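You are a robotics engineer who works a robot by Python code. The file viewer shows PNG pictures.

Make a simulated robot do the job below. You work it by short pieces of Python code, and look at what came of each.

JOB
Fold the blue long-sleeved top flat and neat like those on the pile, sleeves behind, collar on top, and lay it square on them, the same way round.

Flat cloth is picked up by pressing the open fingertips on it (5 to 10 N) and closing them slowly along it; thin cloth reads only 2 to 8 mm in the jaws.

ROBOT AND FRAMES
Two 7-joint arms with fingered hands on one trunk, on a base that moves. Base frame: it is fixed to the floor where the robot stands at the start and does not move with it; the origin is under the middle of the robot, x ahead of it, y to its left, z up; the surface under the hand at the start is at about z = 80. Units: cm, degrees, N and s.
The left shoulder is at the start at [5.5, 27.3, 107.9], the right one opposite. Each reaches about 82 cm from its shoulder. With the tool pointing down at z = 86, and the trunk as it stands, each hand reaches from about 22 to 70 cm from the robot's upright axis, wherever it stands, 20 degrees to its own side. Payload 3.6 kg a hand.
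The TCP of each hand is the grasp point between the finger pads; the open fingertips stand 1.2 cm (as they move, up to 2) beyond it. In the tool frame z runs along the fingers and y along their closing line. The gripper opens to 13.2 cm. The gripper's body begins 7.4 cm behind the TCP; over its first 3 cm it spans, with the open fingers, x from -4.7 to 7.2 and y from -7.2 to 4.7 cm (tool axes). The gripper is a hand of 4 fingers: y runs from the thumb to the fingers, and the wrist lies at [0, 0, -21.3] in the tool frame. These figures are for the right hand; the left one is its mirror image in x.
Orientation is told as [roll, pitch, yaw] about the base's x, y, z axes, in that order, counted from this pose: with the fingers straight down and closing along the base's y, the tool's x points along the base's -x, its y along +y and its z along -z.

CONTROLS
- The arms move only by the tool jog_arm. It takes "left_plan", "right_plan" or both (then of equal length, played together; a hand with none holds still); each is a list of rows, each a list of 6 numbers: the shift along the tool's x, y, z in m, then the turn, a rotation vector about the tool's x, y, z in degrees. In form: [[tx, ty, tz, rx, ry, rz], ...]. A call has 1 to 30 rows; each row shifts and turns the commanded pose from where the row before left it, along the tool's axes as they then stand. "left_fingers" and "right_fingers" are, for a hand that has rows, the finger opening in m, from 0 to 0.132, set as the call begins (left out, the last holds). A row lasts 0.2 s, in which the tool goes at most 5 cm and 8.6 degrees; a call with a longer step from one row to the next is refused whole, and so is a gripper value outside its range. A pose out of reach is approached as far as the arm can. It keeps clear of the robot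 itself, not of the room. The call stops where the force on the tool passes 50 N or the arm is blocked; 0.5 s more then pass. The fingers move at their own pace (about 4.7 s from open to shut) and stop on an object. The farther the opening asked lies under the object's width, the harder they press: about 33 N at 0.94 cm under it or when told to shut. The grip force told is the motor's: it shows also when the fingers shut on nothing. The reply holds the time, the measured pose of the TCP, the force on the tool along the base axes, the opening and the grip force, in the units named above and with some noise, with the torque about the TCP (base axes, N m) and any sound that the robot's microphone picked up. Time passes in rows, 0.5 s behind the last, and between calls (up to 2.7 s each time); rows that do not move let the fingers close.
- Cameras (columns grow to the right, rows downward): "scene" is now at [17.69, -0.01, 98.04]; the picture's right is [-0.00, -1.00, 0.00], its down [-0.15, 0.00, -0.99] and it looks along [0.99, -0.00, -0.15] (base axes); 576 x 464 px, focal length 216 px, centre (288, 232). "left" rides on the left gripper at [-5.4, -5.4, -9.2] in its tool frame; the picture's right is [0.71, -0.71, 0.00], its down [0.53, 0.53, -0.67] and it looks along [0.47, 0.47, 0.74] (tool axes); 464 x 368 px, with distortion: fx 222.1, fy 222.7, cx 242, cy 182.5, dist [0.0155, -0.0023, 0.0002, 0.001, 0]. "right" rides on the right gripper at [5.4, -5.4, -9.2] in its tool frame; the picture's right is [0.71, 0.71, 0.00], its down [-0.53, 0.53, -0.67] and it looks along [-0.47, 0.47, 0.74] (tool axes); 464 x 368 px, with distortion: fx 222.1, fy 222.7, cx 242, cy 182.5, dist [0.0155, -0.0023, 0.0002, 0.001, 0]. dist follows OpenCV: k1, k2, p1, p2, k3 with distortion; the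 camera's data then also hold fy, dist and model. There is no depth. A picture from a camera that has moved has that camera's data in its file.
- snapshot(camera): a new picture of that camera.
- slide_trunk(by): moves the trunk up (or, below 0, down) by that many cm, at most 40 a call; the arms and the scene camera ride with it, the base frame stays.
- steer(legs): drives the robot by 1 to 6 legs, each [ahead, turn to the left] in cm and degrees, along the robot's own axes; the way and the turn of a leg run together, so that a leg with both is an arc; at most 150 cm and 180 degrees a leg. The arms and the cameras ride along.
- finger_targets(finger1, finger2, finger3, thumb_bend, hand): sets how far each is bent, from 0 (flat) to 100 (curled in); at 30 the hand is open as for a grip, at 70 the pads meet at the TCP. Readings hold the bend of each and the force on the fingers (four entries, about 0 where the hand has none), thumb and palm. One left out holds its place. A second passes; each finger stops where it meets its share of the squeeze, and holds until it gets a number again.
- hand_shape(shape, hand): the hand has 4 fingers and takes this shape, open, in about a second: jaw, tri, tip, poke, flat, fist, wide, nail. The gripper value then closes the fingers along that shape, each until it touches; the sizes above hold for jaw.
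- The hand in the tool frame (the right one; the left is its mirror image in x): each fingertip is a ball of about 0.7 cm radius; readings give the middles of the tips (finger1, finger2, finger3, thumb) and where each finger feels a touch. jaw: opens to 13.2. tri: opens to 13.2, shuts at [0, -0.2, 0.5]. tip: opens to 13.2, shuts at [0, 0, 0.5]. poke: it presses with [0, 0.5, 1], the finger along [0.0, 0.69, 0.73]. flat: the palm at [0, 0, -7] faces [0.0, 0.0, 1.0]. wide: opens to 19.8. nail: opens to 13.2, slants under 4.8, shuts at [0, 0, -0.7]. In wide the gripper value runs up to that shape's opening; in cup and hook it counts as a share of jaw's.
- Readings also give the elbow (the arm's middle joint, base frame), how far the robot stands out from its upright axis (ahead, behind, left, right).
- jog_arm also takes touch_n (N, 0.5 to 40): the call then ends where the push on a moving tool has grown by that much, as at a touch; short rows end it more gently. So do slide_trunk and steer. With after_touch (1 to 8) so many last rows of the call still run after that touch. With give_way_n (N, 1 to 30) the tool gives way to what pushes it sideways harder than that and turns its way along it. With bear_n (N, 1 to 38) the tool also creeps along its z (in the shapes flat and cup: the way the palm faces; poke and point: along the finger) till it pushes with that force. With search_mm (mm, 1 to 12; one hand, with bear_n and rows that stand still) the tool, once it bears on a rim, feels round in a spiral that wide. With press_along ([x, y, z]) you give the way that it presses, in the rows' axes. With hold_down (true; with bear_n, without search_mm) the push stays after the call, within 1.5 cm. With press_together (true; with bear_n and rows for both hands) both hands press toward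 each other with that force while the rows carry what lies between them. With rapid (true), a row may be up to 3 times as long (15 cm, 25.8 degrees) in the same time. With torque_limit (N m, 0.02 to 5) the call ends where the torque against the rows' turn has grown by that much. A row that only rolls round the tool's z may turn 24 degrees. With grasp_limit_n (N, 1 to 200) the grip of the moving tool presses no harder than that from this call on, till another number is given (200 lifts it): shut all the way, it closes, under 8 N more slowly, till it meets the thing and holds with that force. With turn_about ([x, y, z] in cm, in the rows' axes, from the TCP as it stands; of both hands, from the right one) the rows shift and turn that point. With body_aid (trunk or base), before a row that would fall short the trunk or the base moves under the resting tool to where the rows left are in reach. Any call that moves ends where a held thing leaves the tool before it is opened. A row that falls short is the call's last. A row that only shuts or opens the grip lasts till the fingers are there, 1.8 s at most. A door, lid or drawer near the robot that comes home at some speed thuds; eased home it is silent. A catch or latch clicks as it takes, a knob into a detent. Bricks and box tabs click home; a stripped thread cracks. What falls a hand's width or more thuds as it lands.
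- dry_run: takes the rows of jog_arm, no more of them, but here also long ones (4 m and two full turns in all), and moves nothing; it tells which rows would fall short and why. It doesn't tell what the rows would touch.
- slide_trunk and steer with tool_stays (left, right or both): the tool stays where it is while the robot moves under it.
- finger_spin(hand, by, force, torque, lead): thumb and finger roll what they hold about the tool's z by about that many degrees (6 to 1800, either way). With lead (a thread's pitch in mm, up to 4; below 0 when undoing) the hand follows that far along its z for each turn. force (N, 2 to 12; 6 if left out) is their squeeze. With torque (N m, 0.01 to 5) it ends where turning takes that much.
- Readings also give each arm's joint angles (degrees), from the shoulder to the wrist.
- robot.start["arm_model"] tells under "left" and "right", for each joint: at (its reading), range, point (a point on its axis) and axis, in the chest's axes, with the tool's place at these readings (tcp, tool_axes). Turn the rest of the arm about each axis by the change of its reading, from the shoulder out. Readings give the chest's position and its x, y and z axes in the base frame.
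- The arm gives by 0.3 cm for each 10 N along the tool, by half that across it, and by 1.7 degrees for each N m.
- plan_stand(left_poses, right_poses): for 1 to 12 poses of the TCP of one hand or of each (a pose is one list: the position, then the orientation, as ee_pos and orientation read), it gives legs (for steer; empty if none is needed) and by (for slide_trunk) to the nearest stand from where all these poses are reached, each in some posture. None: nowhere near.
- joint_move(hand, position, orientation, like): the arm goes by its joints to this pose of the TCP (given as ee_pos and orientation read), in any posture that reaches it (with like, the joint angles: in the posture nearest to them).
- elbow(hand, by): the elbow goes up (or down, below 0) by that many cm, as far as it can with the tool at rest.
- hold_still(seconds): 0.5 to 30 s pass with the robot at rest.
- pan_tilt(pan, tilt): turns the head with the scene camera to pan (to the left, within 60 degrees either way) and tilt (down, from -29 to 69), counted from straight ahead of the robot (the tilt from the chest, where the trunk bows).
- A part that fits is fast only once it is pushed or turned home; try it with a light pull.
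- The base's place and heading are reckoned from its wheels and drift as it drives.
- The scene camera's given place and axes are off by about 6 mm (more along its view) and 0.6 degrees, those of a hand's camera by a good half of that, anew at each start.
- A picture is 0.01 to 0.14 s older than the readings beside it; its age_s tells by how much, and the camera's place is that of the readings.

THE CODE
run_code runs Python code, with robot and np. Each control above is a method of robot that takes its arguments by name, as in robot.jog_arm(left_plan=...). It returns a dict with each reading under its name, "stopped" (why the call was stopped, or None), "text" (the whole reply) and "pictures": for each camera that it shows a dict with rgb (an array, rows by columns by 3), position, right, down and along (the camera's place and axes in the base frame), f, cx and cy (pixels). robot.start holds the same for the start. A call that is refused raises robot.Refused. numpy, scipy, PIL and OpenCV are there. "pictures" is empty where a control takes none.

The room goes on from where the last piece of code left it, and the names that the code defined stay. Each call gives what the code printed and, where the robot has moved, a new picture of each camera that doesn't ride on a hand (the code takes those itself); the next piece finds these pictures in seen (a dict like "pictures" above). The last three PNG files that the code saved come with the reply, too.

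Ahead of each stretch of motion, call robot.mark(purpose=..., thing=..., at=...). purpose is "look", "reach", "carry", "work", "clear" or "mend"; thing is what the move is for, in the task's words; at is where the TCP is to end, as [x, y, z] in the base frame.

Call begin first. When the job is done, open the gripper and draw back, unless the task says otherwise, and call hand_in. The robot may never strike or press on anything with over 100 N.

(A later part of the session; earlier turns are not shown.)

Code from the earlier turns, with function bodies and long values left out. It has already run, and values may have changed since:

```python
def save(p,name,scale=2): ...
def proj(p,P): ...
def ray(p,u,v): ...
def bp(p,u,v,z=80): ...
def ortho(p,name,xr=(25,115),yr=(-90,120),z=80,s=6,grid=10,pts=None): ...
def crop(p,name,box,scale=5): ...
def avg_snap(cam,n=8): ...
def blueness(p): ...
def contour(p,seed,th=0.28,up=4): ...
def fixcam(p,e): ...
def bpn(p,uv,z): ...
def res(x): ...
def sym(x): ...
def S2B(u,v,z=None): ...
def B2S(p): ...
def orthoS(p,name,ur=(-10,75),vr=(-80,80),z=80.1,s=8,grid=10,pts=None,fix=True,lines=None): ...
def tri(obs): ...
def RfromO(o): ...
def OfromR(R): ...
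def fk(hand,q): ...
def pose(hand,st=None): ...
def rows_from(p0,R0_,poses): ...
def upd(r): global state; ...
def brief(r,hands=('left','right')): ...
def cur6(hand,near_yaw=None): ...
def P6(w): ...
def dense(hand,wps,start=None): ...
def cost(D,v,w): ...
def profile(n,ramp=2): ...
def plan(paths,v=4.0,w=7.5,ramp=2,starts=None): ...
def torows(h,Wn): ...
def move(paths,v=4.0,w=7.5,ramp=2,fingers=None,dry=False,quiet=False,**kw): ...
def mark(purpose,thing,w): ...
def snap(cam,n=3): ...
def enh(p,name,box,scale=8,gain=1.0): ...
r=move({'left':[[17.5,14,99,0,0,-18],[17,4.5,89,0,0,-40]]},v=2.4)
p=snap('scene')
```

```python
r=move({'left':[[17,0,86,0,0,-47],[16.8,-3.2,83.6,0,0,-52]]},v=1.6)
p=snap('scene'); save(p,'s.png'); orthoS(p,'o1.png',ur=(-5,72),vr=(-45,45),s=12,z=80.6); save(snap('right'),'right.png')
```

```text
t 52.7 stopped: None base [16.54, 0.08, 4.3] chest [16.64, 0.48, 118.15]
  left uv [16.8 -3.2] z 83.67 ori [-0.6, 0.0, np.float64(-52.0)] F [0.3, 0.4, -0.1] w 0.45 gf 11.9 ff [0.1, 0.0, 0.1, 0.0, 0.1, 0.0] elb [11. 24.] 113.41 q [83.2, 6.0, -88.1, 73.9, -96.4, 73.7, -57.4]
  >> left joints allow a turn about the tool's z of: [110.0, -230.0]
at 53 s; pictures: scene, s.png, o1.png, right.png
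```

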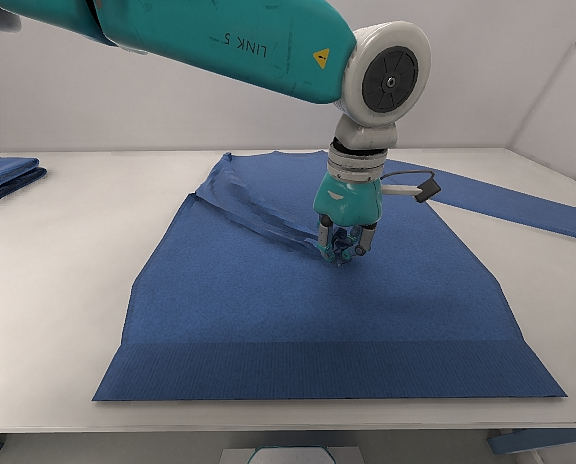

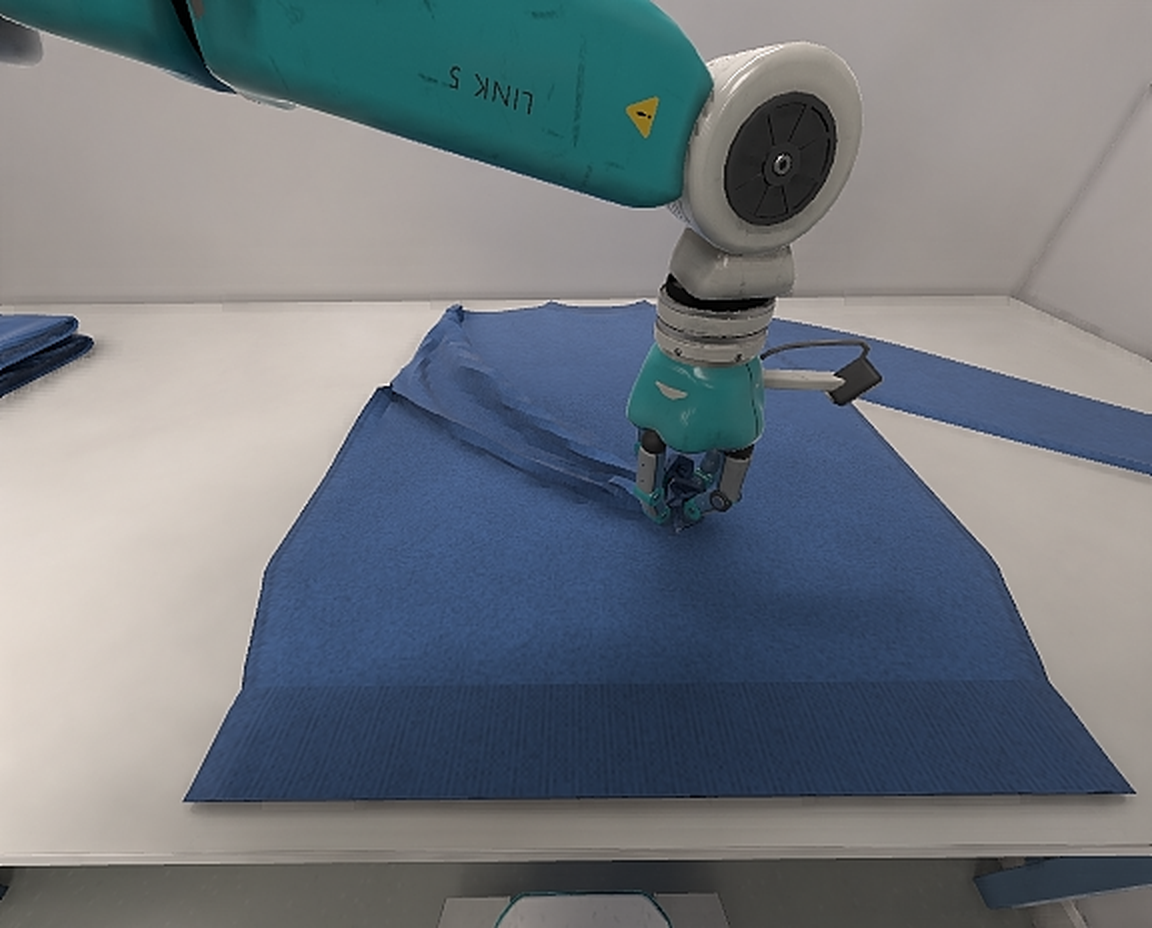

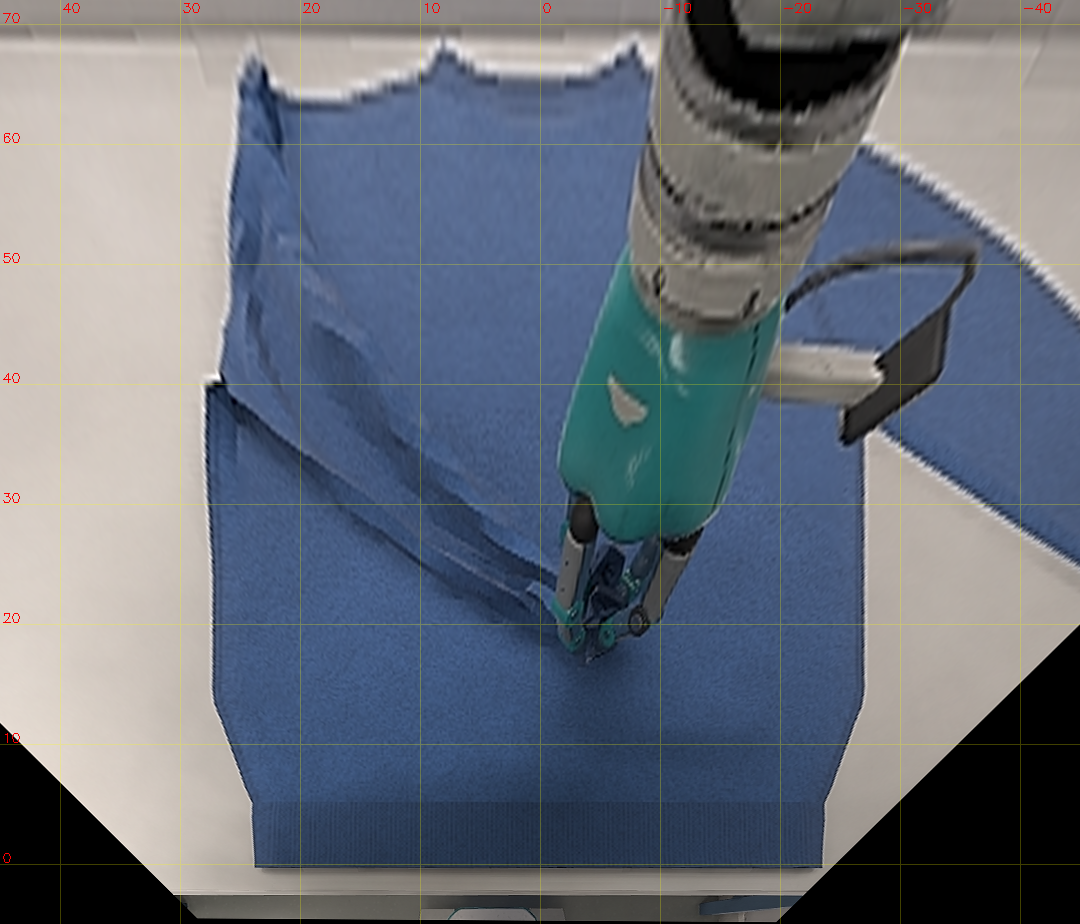

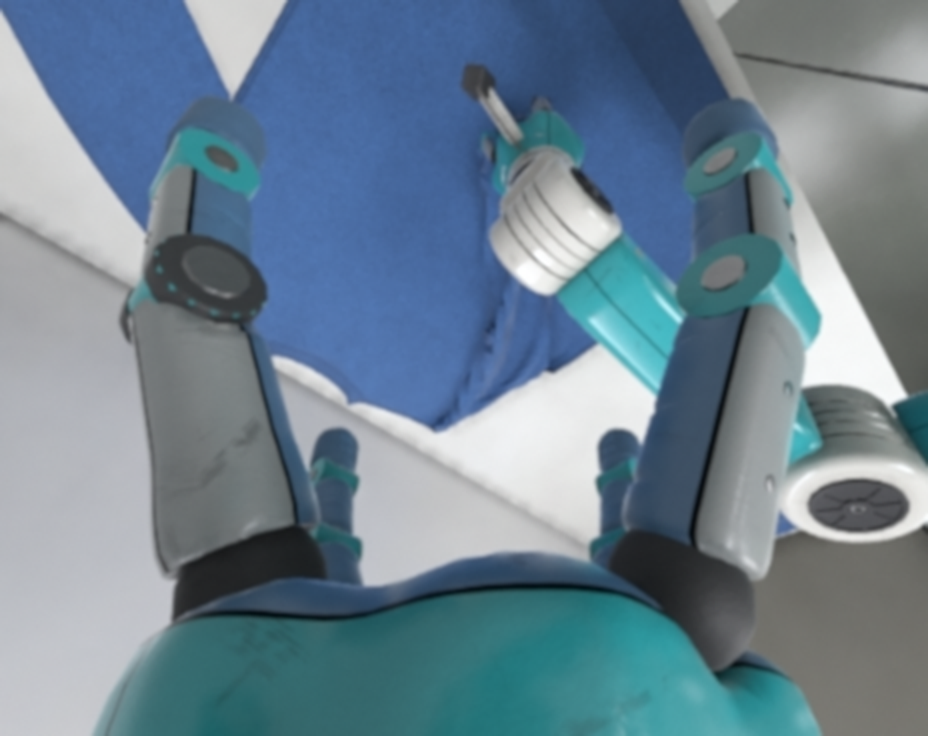

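```python
mark('work','fold the left side of the top in by its sleeve',[24,-30,86])
r=upd(robot.steer(legs=[[0,-48]],tool_stays='left')); brief(r)
r=upd(robot.pan_tilt(pan=42,tilt=36))
p=snap('scene'); save(p,'s.png'); orthoS(p,'o1.png',ur=(-5,72),vr=(-45,45),s=12,z=80.4)
wp={'left':[[19,-7,92,0,0,-52],[22,-14,99,0,0,-50],[24,-22,97,0,0,-48],[24,-29,88,0,0,-46]]}
move(wp,v=2,dry=True)
```

```text
t 60.6 stopped: None base [19.32, 3.46, -43.9] chest [19.55, 3.32, 118.12]
  left uv [16.7 -3.2] z 83.62 ori [-0.6, 0.3, np.float64(-51.9)] F [0.1, 0.0, -0.1] w 0.45 gf 11.9 ff [0.1, 0.0, 0.0, 0.0, 0.0, 0.0] elb [35. 17.] 115.91 q [71.0, 56.0, -93.0, 127.5, -111.5, 69.6, -4.4]
  right uv [ -7.6 -35.5] z 125.46 ori [0.1, -0.2, np.float64(-48.0)] F [0.0, 0.6, 0.4] w 13.2 gf 0.1 ff [0.1, 0.0, 0.0, 0.0, 0.0, 0.1] elb [-35. -41.] 138.31 q [119.1, 63.5, -76.4, 97.4, -55.0, 104.0, 154.5]
23 rows: every row is in reach
at 62 s; pictures: scene, s.png, o1.png
```

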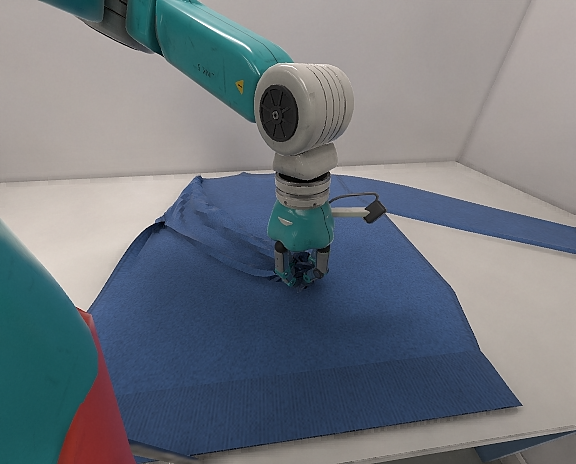

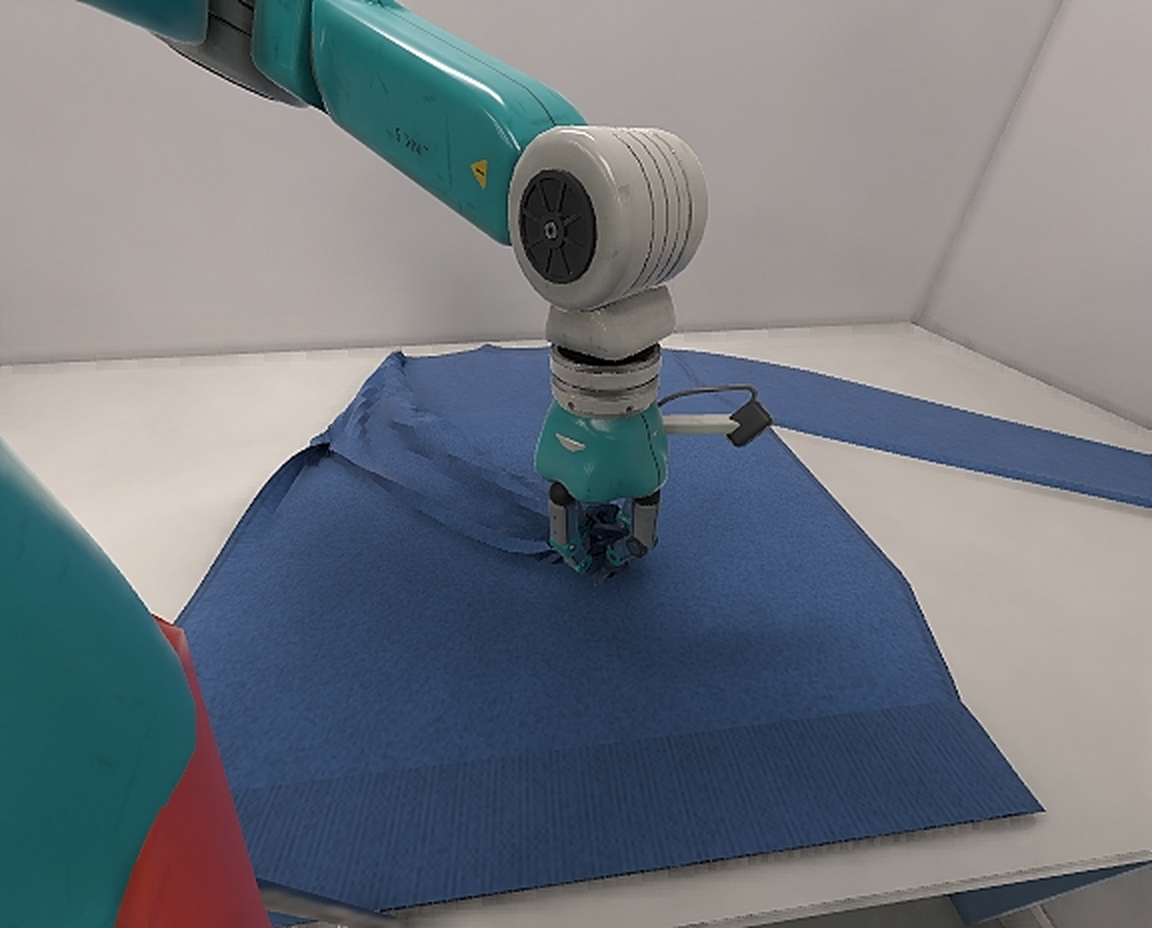

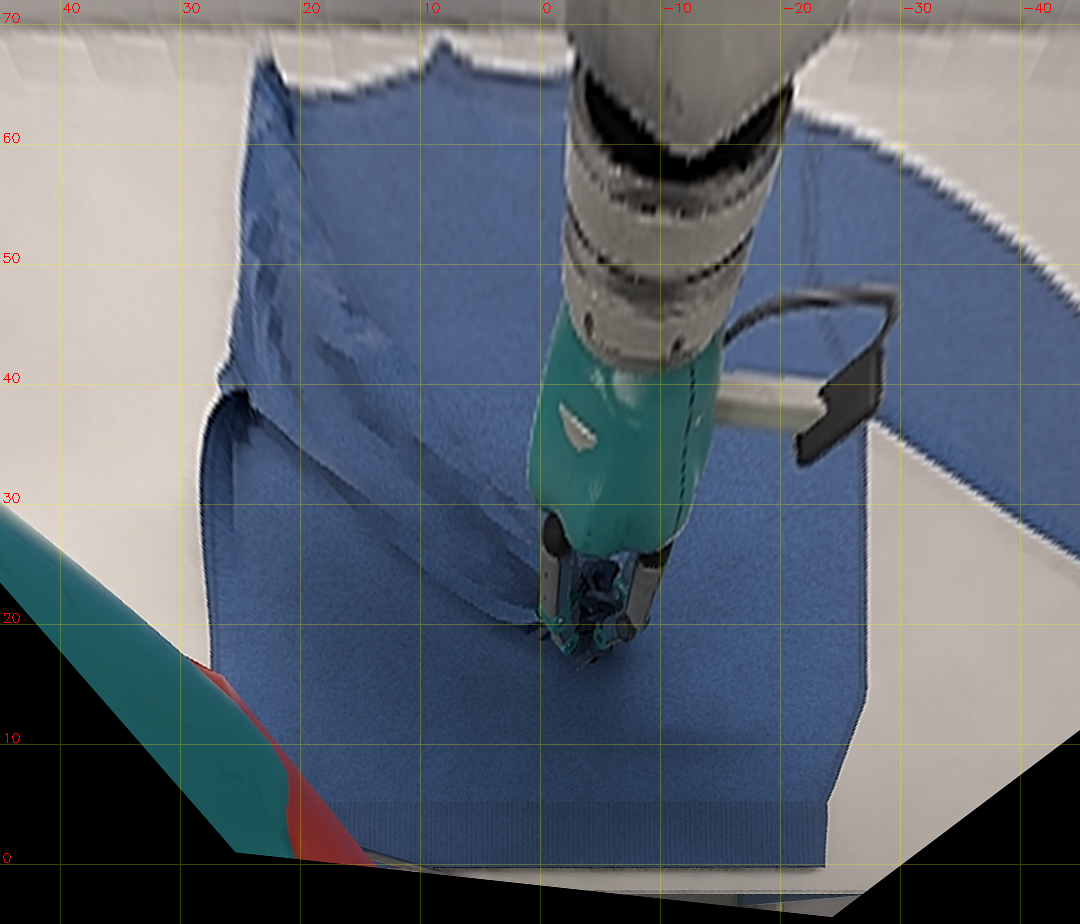

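```python
r=move({'left':[[19,-6,91,0,0,-52],[22,-13,98,0,0,-50],[24,-21,96,0,0,-48]]},v=2)
def look(z=80.4,lines=None,ur=(-5,72),vr=(-45,45),cam=None):
    p=snap('scene'); save(p,'s.png'); orthoS(p,'o1.png',ur=ur,vr=vr,s=12,z=z,lines=lines or [[(0,14),(68,14)],[(0,-14),(68,-14)]])
    if cam: save(snap(cam),cam+'.png')
    return p
p=look()
```

```text
t 65.7 stopped: None base [19.32, 3.46, -43.9] chest [19.56, 3.28, 118.02]
  left uv [ 23.9 -21. ] z 96.05 ori [-0.2, 0.0, np.float64(-48.0)] F [0.5, 0.4, -0.7] w 0.45 gf 12.3 ff [0.1, 0.1, 0.0, 0.0, 0.1, 0.0] elb [31.  7.] 121.9 q [88.2, 41.5, -82.5, 87.8, -85.2, 80.6, -27.1]
  >> left joints allow a turn about the tool's z of: [140.0, -200.0]
at 66 s; pictures: scene, s.png, o1.png
```

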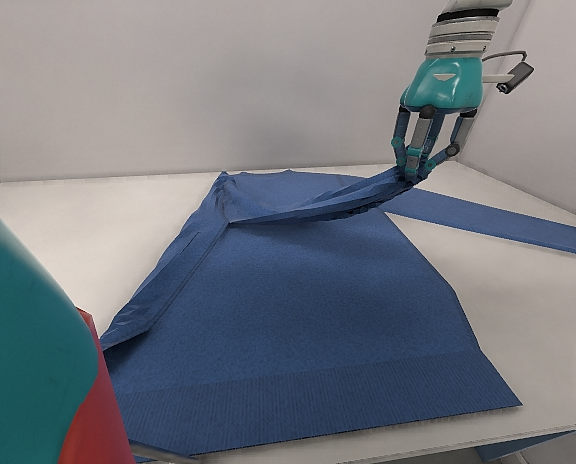

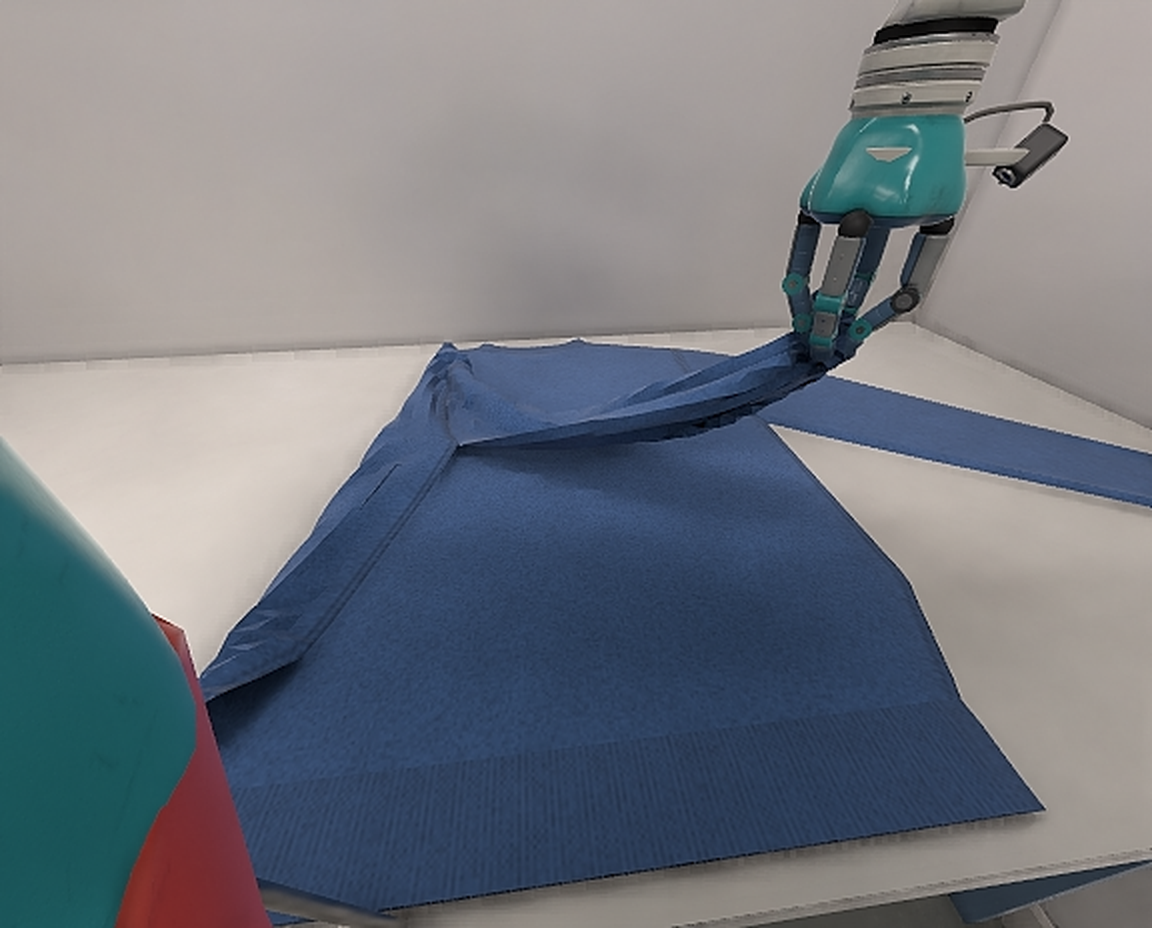

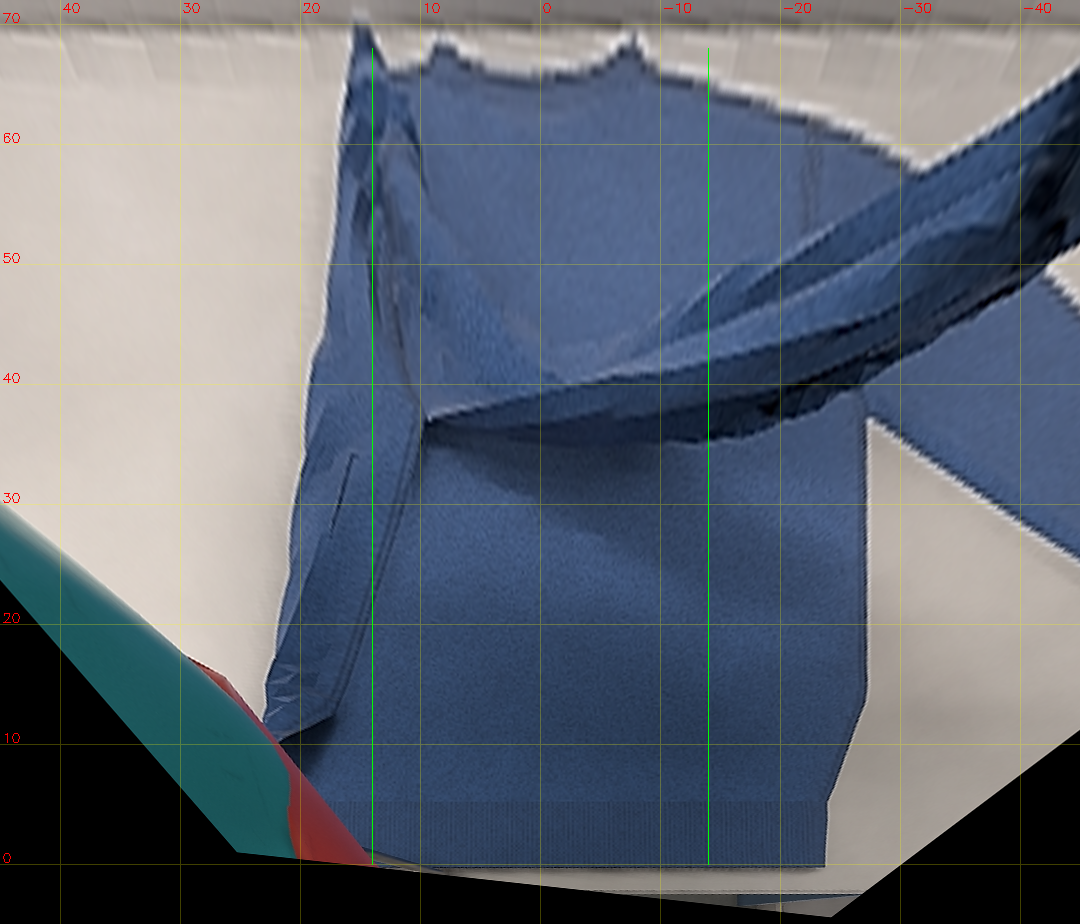

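```python
wp={'left':[[26,-26,92,-3,-9,-48],[27,-29.5,87,-5,-14,-48]]}
if move(wp,v=1.6,dry=True):
    r=move(wp,v=1.6); p=look(z=80.6)
```

```text
11 rows: every row is in reach
t 68.6 stopped: None base [19.32, 3.46, -43.9] chest [19.57, 3.29, 118.02]
  left uv [ 27.1 -29.5] z 86.92 ori [-4.9, -14.2, np.float64(-47.9)] F [0.2, 0.3, -0.1] w 0.45 gf 12.2 ff [0.1, 0.0, 0.1, 0.1, 0.0, 0.1] elb [29.  3.] 115.8 q [80.6, 30.4, -85.9, 71.1, -100.9, 62.1, -30.5]
  >> left joints allow a turn about the tool's z of: [140.0, -210.0]
at 69 s; pictures: scene, s.png, o1.png
```

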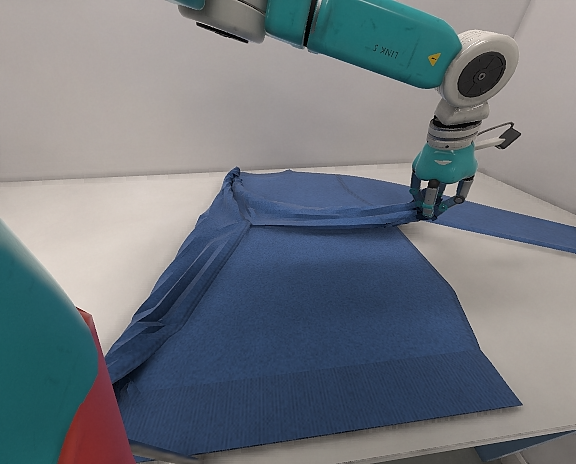

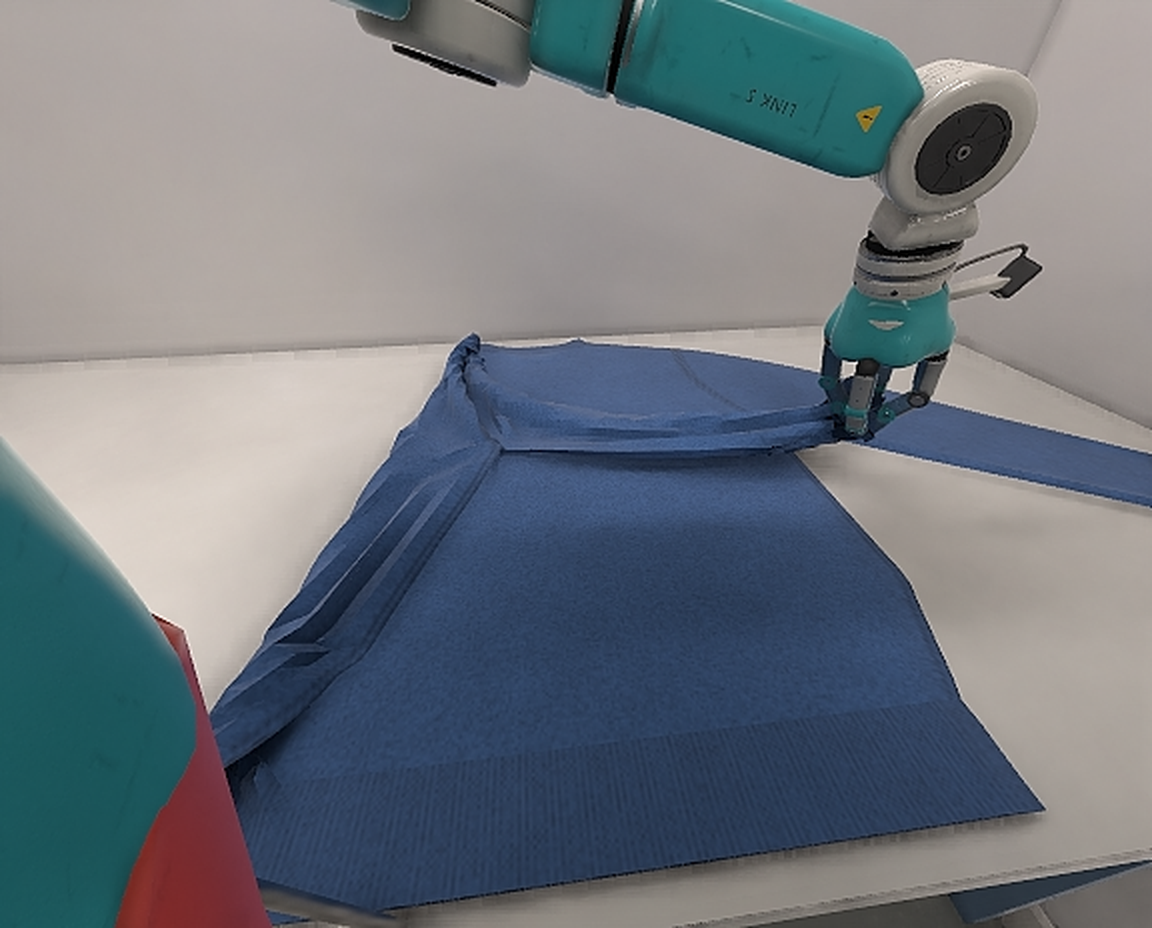

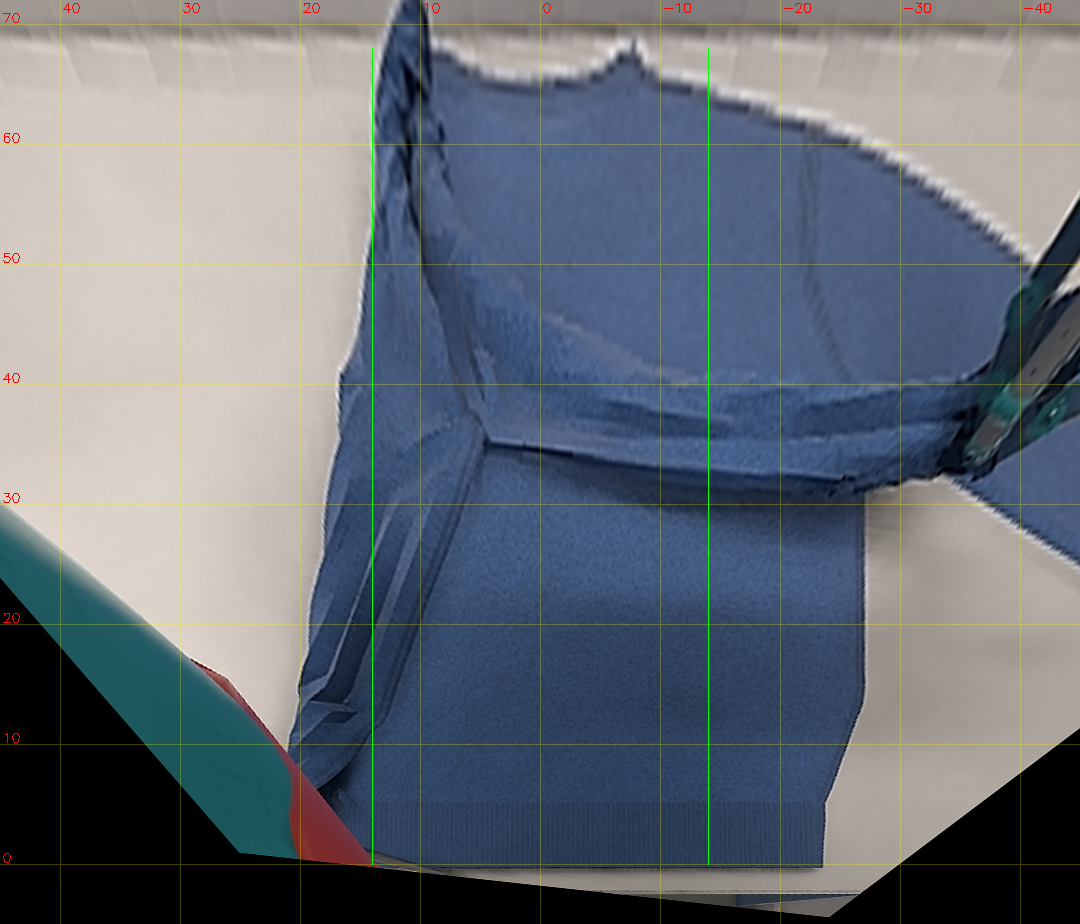

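```python
wp={'left':[[32.5,-34,86,-6,-24,-48]]}
if move(wp,v=1.4,dry=True):
    r=move(wp,v=1.4); p=look(z=80.6); crop(p,'c1.png',(170,150,330,260),7)
```

```text
8 rows: every row is in reach
t 70.7 stopped: None base [19.32, 3.46, -43.9] chest [19.56, 3.27, 118.02]
  left uv [ 32.5 -34. ] z 86.02 ori [-5.6, -23.7, np.float64(-48.1)] F [0.3, 0.1, -0.2] w 0.45 gf 12.0 ff [0.1, 0.1, 0.0, 0.0, 0.0, 0.1] elb [27.  1.] 114.1 q [79.2, 25.1, -85.8, 55.7, -105.0, 52.8, -38.5]
  >> left joints allow a turn about the tool's z of: [130.0, -220.0]
at 71 s; pictures: scene, s.png, o1.png, c1.png
```

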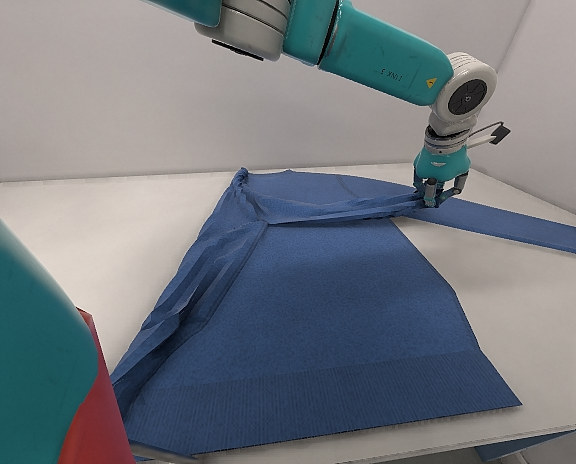

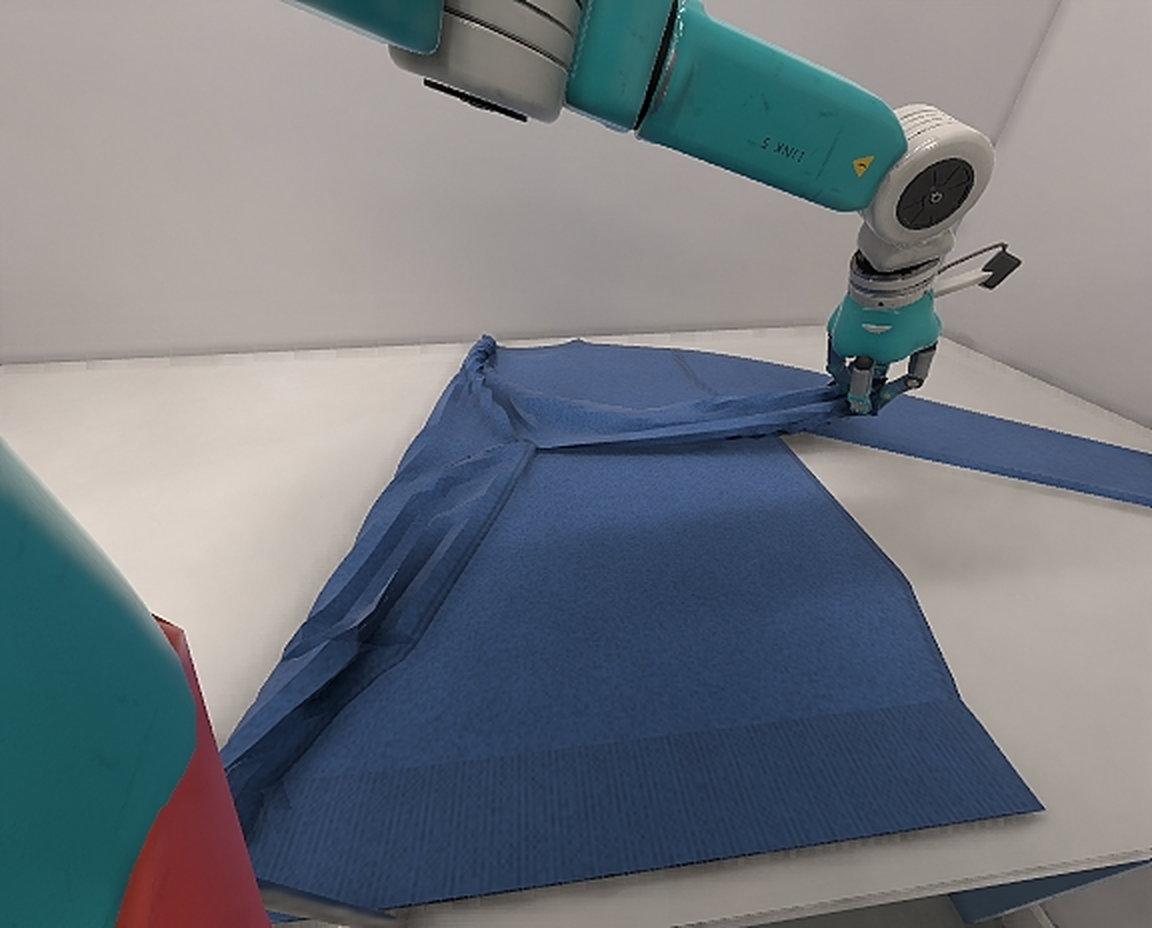

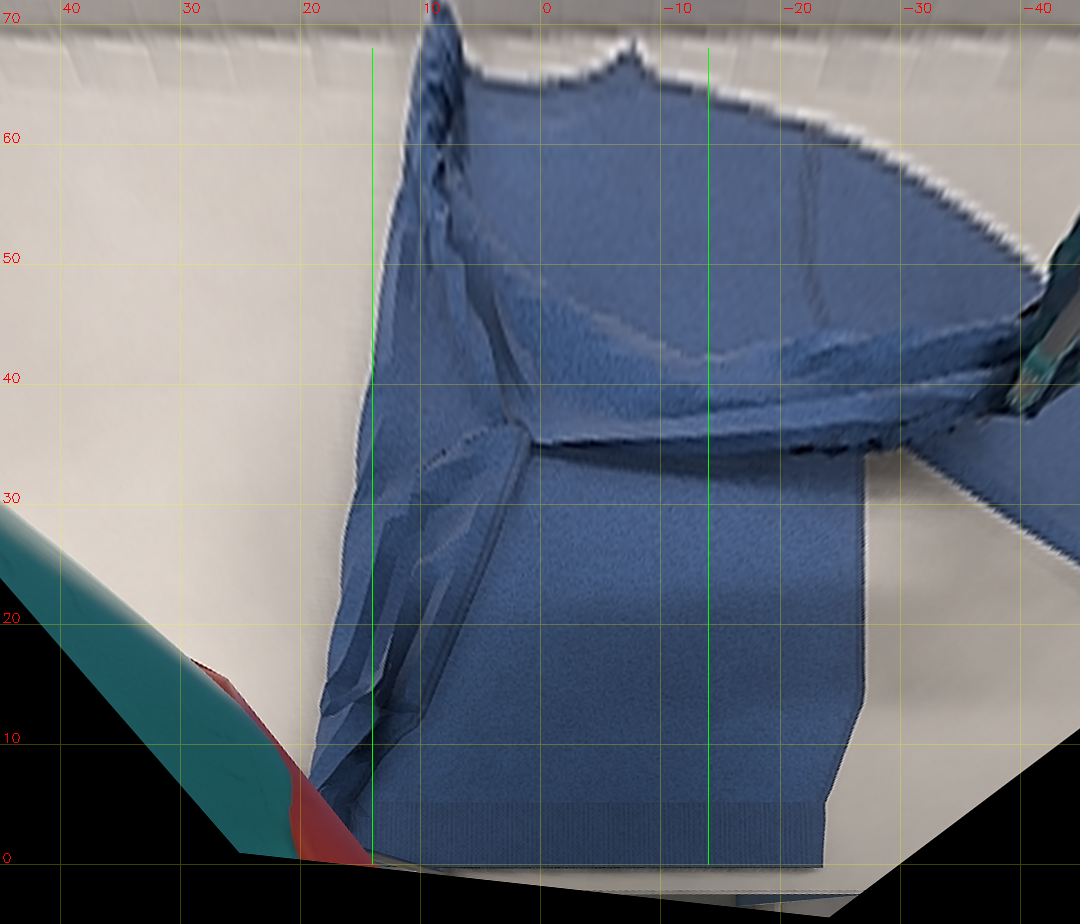

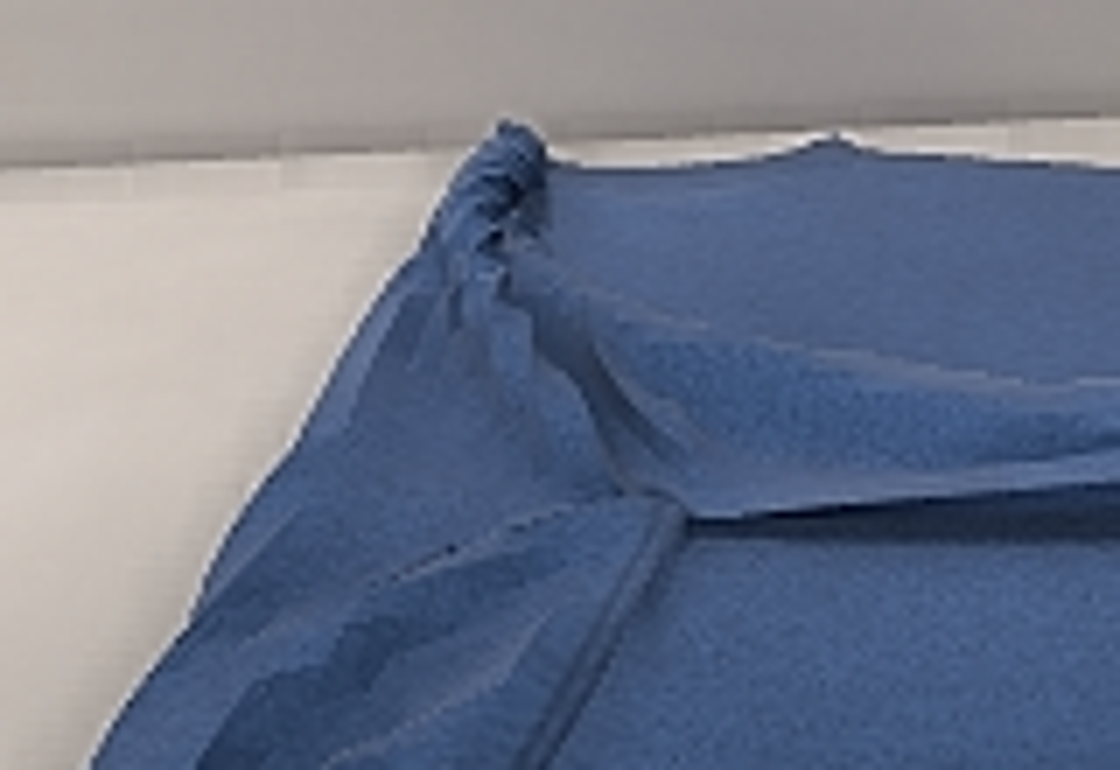

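```python
wp={'left':[[29,-24,98,-4,-16,-44],[25,-4,110,0,-8,-22],[23,20,111,0,-5,5],[21.5,42,101,0,0,28],[21,54,89,0,0,40]]}
move(wp,v=3.2,dry=True)
```

```text
36 rows: left hand would fall short: row 10, 11, 12, 13, 14, 15, 16, 17, 18 (row 10: joint 2, 4 at its end (1 is at the shoulder); short by 1.2 cm and 1.0 degrees; another posture of the arm reaches the last pose; with body_aid the robot looks for a place from which the rows are in reach)
left fingertips at the last pose, as now bent (base frame): [[57.5, 54.7, 88.3], [55.9, 54.2, 87.9], [55.7, 53.0, 87.8], [57.0, 53.0, 87.9]]
at 71 s; pictures: scene
```

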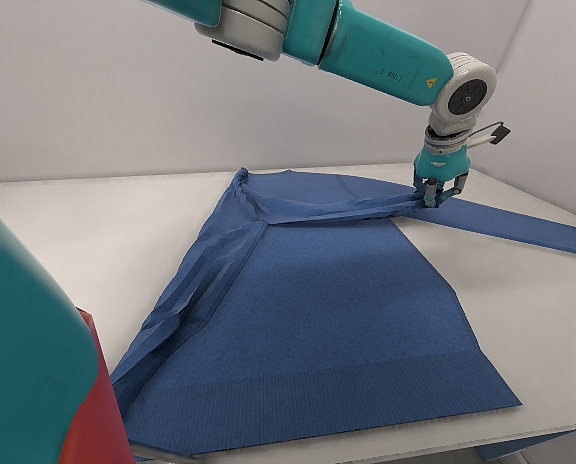

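```python
for wp in [{'left':[[32,-22,99,-4,-14,-44],[32,-2,111,0,0,-22],[32,20,112,0,10,5],[28,42,102,0,10,28],[21,57,87,0,10,40]]},
           {'left':[[32,-22,99,-4,-14,-44],[34,-2,111,0,0,-22],[34,20,112,0,0,5],[30,42,102,10,10,28],[21,57,87,15,20,40]]}]:
    move(wp,v=3.2,dry=True)
```

```text
37 rows: left hand would fall short: row 14, 15, 16, 17, 18, 19 (row 14: joint 2 at its end (1 is at the shoulder); short by 4.9 cm and 4.0 degrees; another posture of the arm reaches the last pose; with body_aid the robot looks for a place from which the rows are in reach)
left fingertips at the last pose, as now bent (base frame): [[57.3, 57.6, 86.1], [55.7, 57.0, 85.9], [55.4, 55.9, 86.0], [56.8, 55.9, 85.9]]
37 rows: every row is in reach
at 71 s; pictures: scene
```

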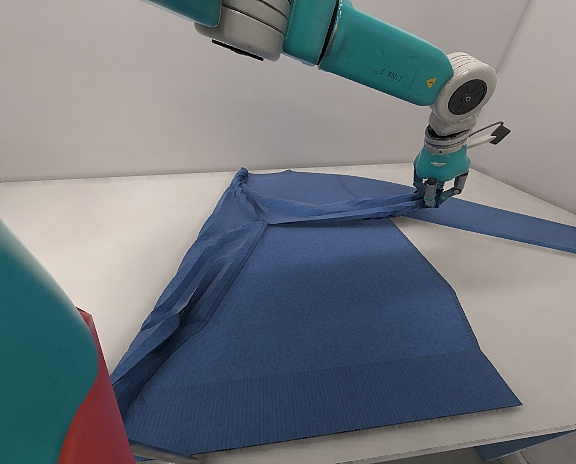

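```python
mark('mend','unroll the left shoulder and lay the side open',[21,57,87])
r=move(wp,v=3.2); p=look(z=80.3,vr=(-30,70),cam='left')
```

```text
t 78.2 stopped: None base [19.32, 3.46, -43.9] chest [19.55, 3.33, 118.04]
  left uv [30.9 39.3] z 103.79 ori [9.2, 8.1, np.float64(25.7)] F [0.1, 0.1, -0.1] w 0.42 gf 12.0 ff [0.0, 0.0, 0.0, 0.0, 0.1, 0.0] elb [10. 50.] 132.8 q [70.9, 146.8, -92.3, 120.6, -68.1, 83.9, -33.3]
  >> left hand out of reach, approached as far as the arm can: row 9 (row 9: joint 2 at its end (1 is at the shoulder); short by 1.1 cm and 1.0 degrees)
  >> left joints allow a turn about the tool's z of: [140.0, -210.0]
at 80 s; pictures: scene, s.png, o1.png, left.png
```

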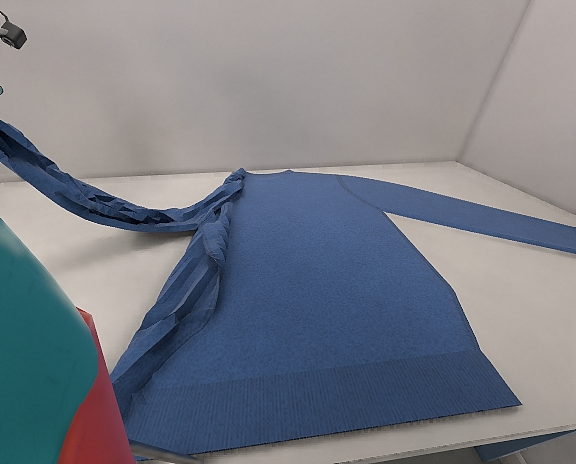

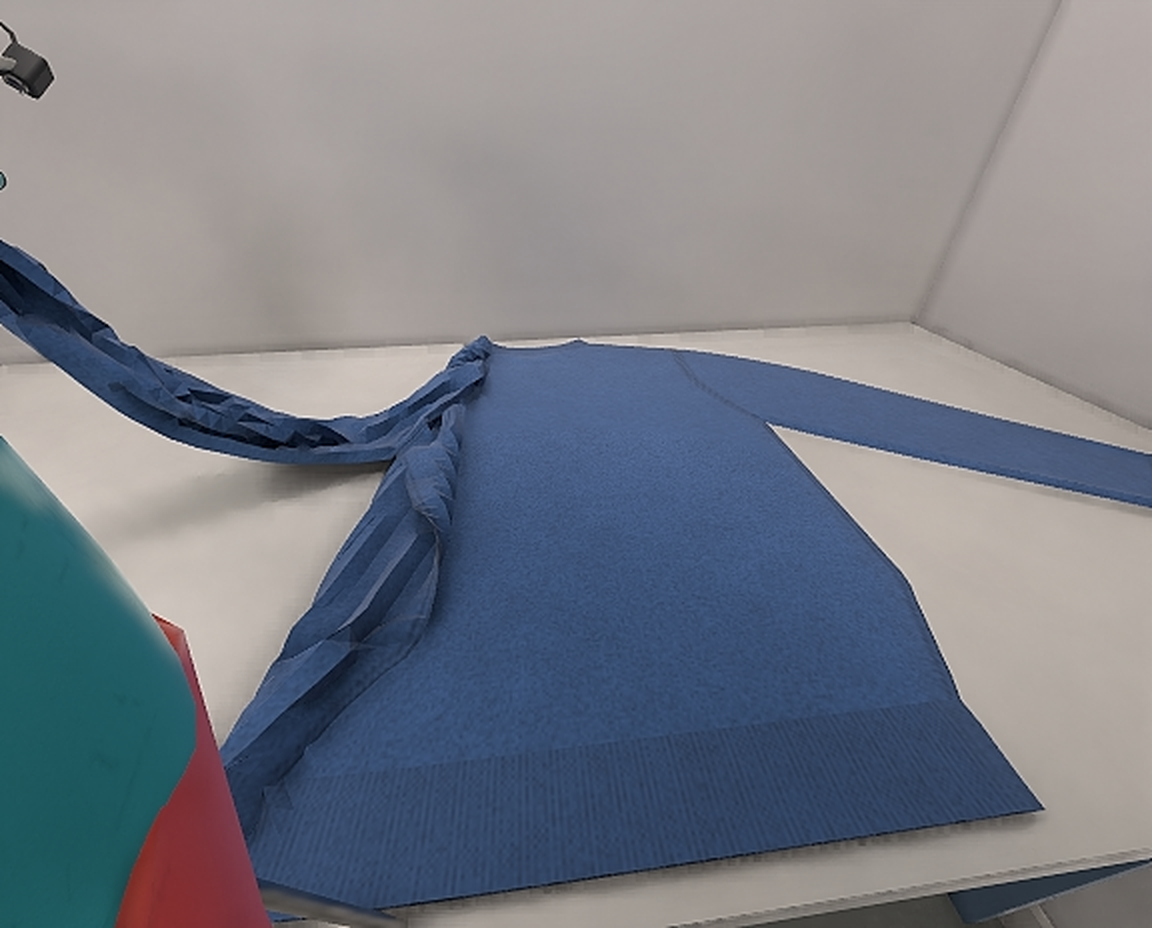

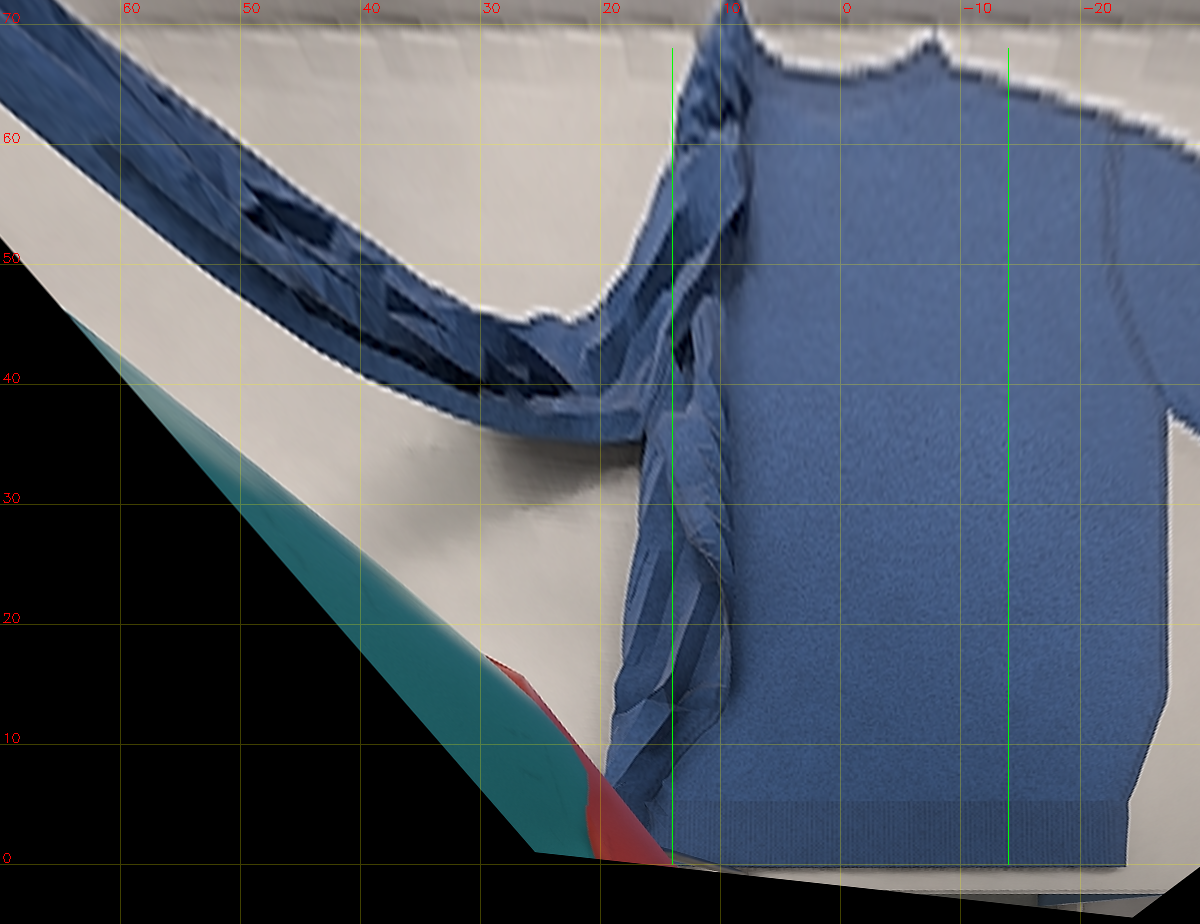

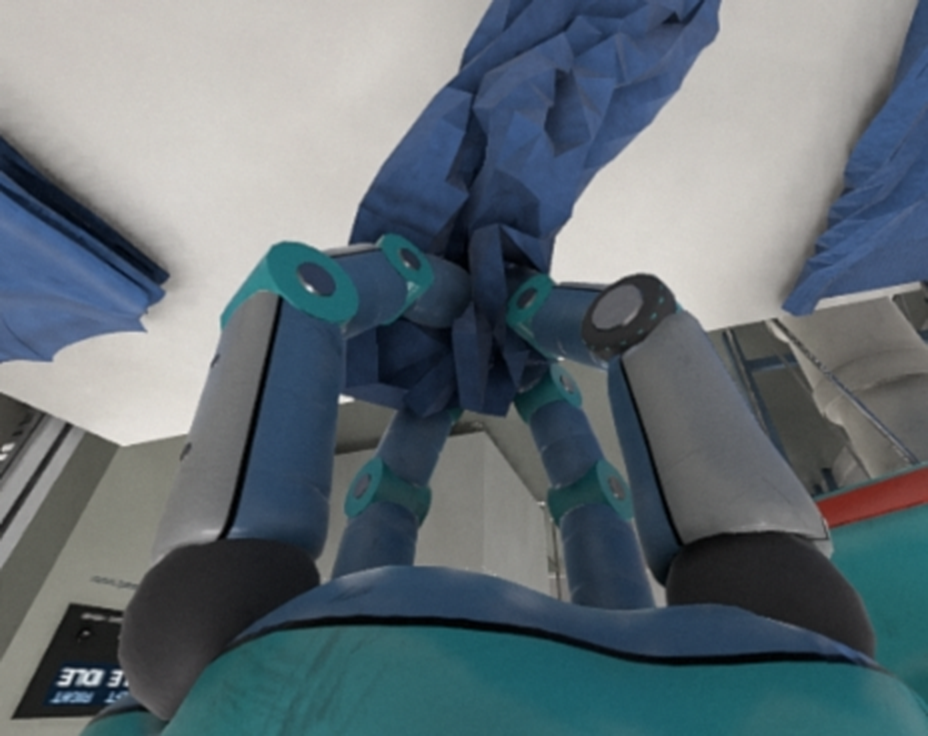

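```python
for wp in [{'left':[[28,49,96,10,15,33],[21,58,87,15,20,40]]},{'left':[[29,49,96,20,15,33],[21,58,87,25,25,40]]},{'left':[[30,50,94,0,0,33],[22,58,87,0,10,40]]},{'left':[[30,50,94,20,0,33],[22,58,87,30,0,40]]}]:
    move(wp,v=2.5,dry=True)
```

```text
13 rows: every row is in reach
14 rows: every row is in reach
14 rows: left hand would fall short: row 1, 2, 3, 4, 5, 6 (row 1: joint 2 at its end (1 is at the shoulder); short by 0.5 cm and 1.0 degrees; another posture of the arm reaches the last pose; with body_aid the robot looks for a place from which the rows are in reach)
left fingertips at the last pose, as now bent (base frame): [[58.0, 58.5, 86.5], [56.4, 58.0, 86.4], [56.2, 56.8, 86.4], [57.5, 56.8, 86.3]]
14 rows: every row is in reach
at 83 s; pictures: scene
```

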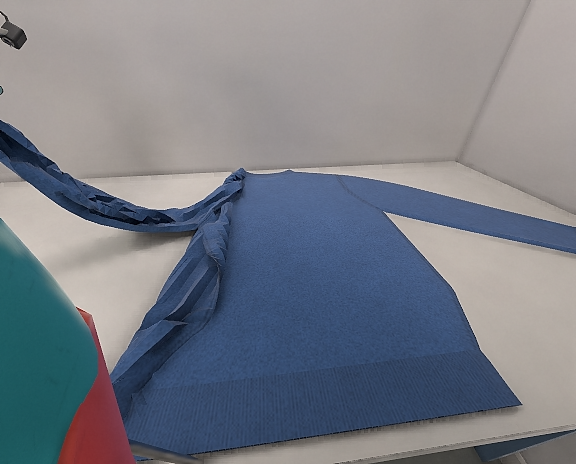

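```python
wp={'left':[[28.5,49,96,18,15,33],[21.5,57,87,22,22,40]]}
r=move(wp,v=2.2); p=look(z=80.3,vr=(-30,70),cam='left')
```

```text
t 89.7 stopped: None base [19.32, 3.46, -43.9] chest [19.51, 3.32, 118.19]
  left uv [21.5 57. ] z 87.01 ori [21.8, 21.9, np.float64(39.7)] F [0.5, -0.2, 0.4] w 0.42 gf 12.3 ff [0.0, 0.0, 0.0, 0.0, 0.1, 0.0] elb [21. 46.] 130.49 q [48.4, 122.4, -135.2, 93.4, -42.6, 50.5, -69.7]
  >> left joints allow a turn about the tool's z of: [110.0, -250.0]
at 90 s; pictures: scene, s.png, o1.png, left.png
```

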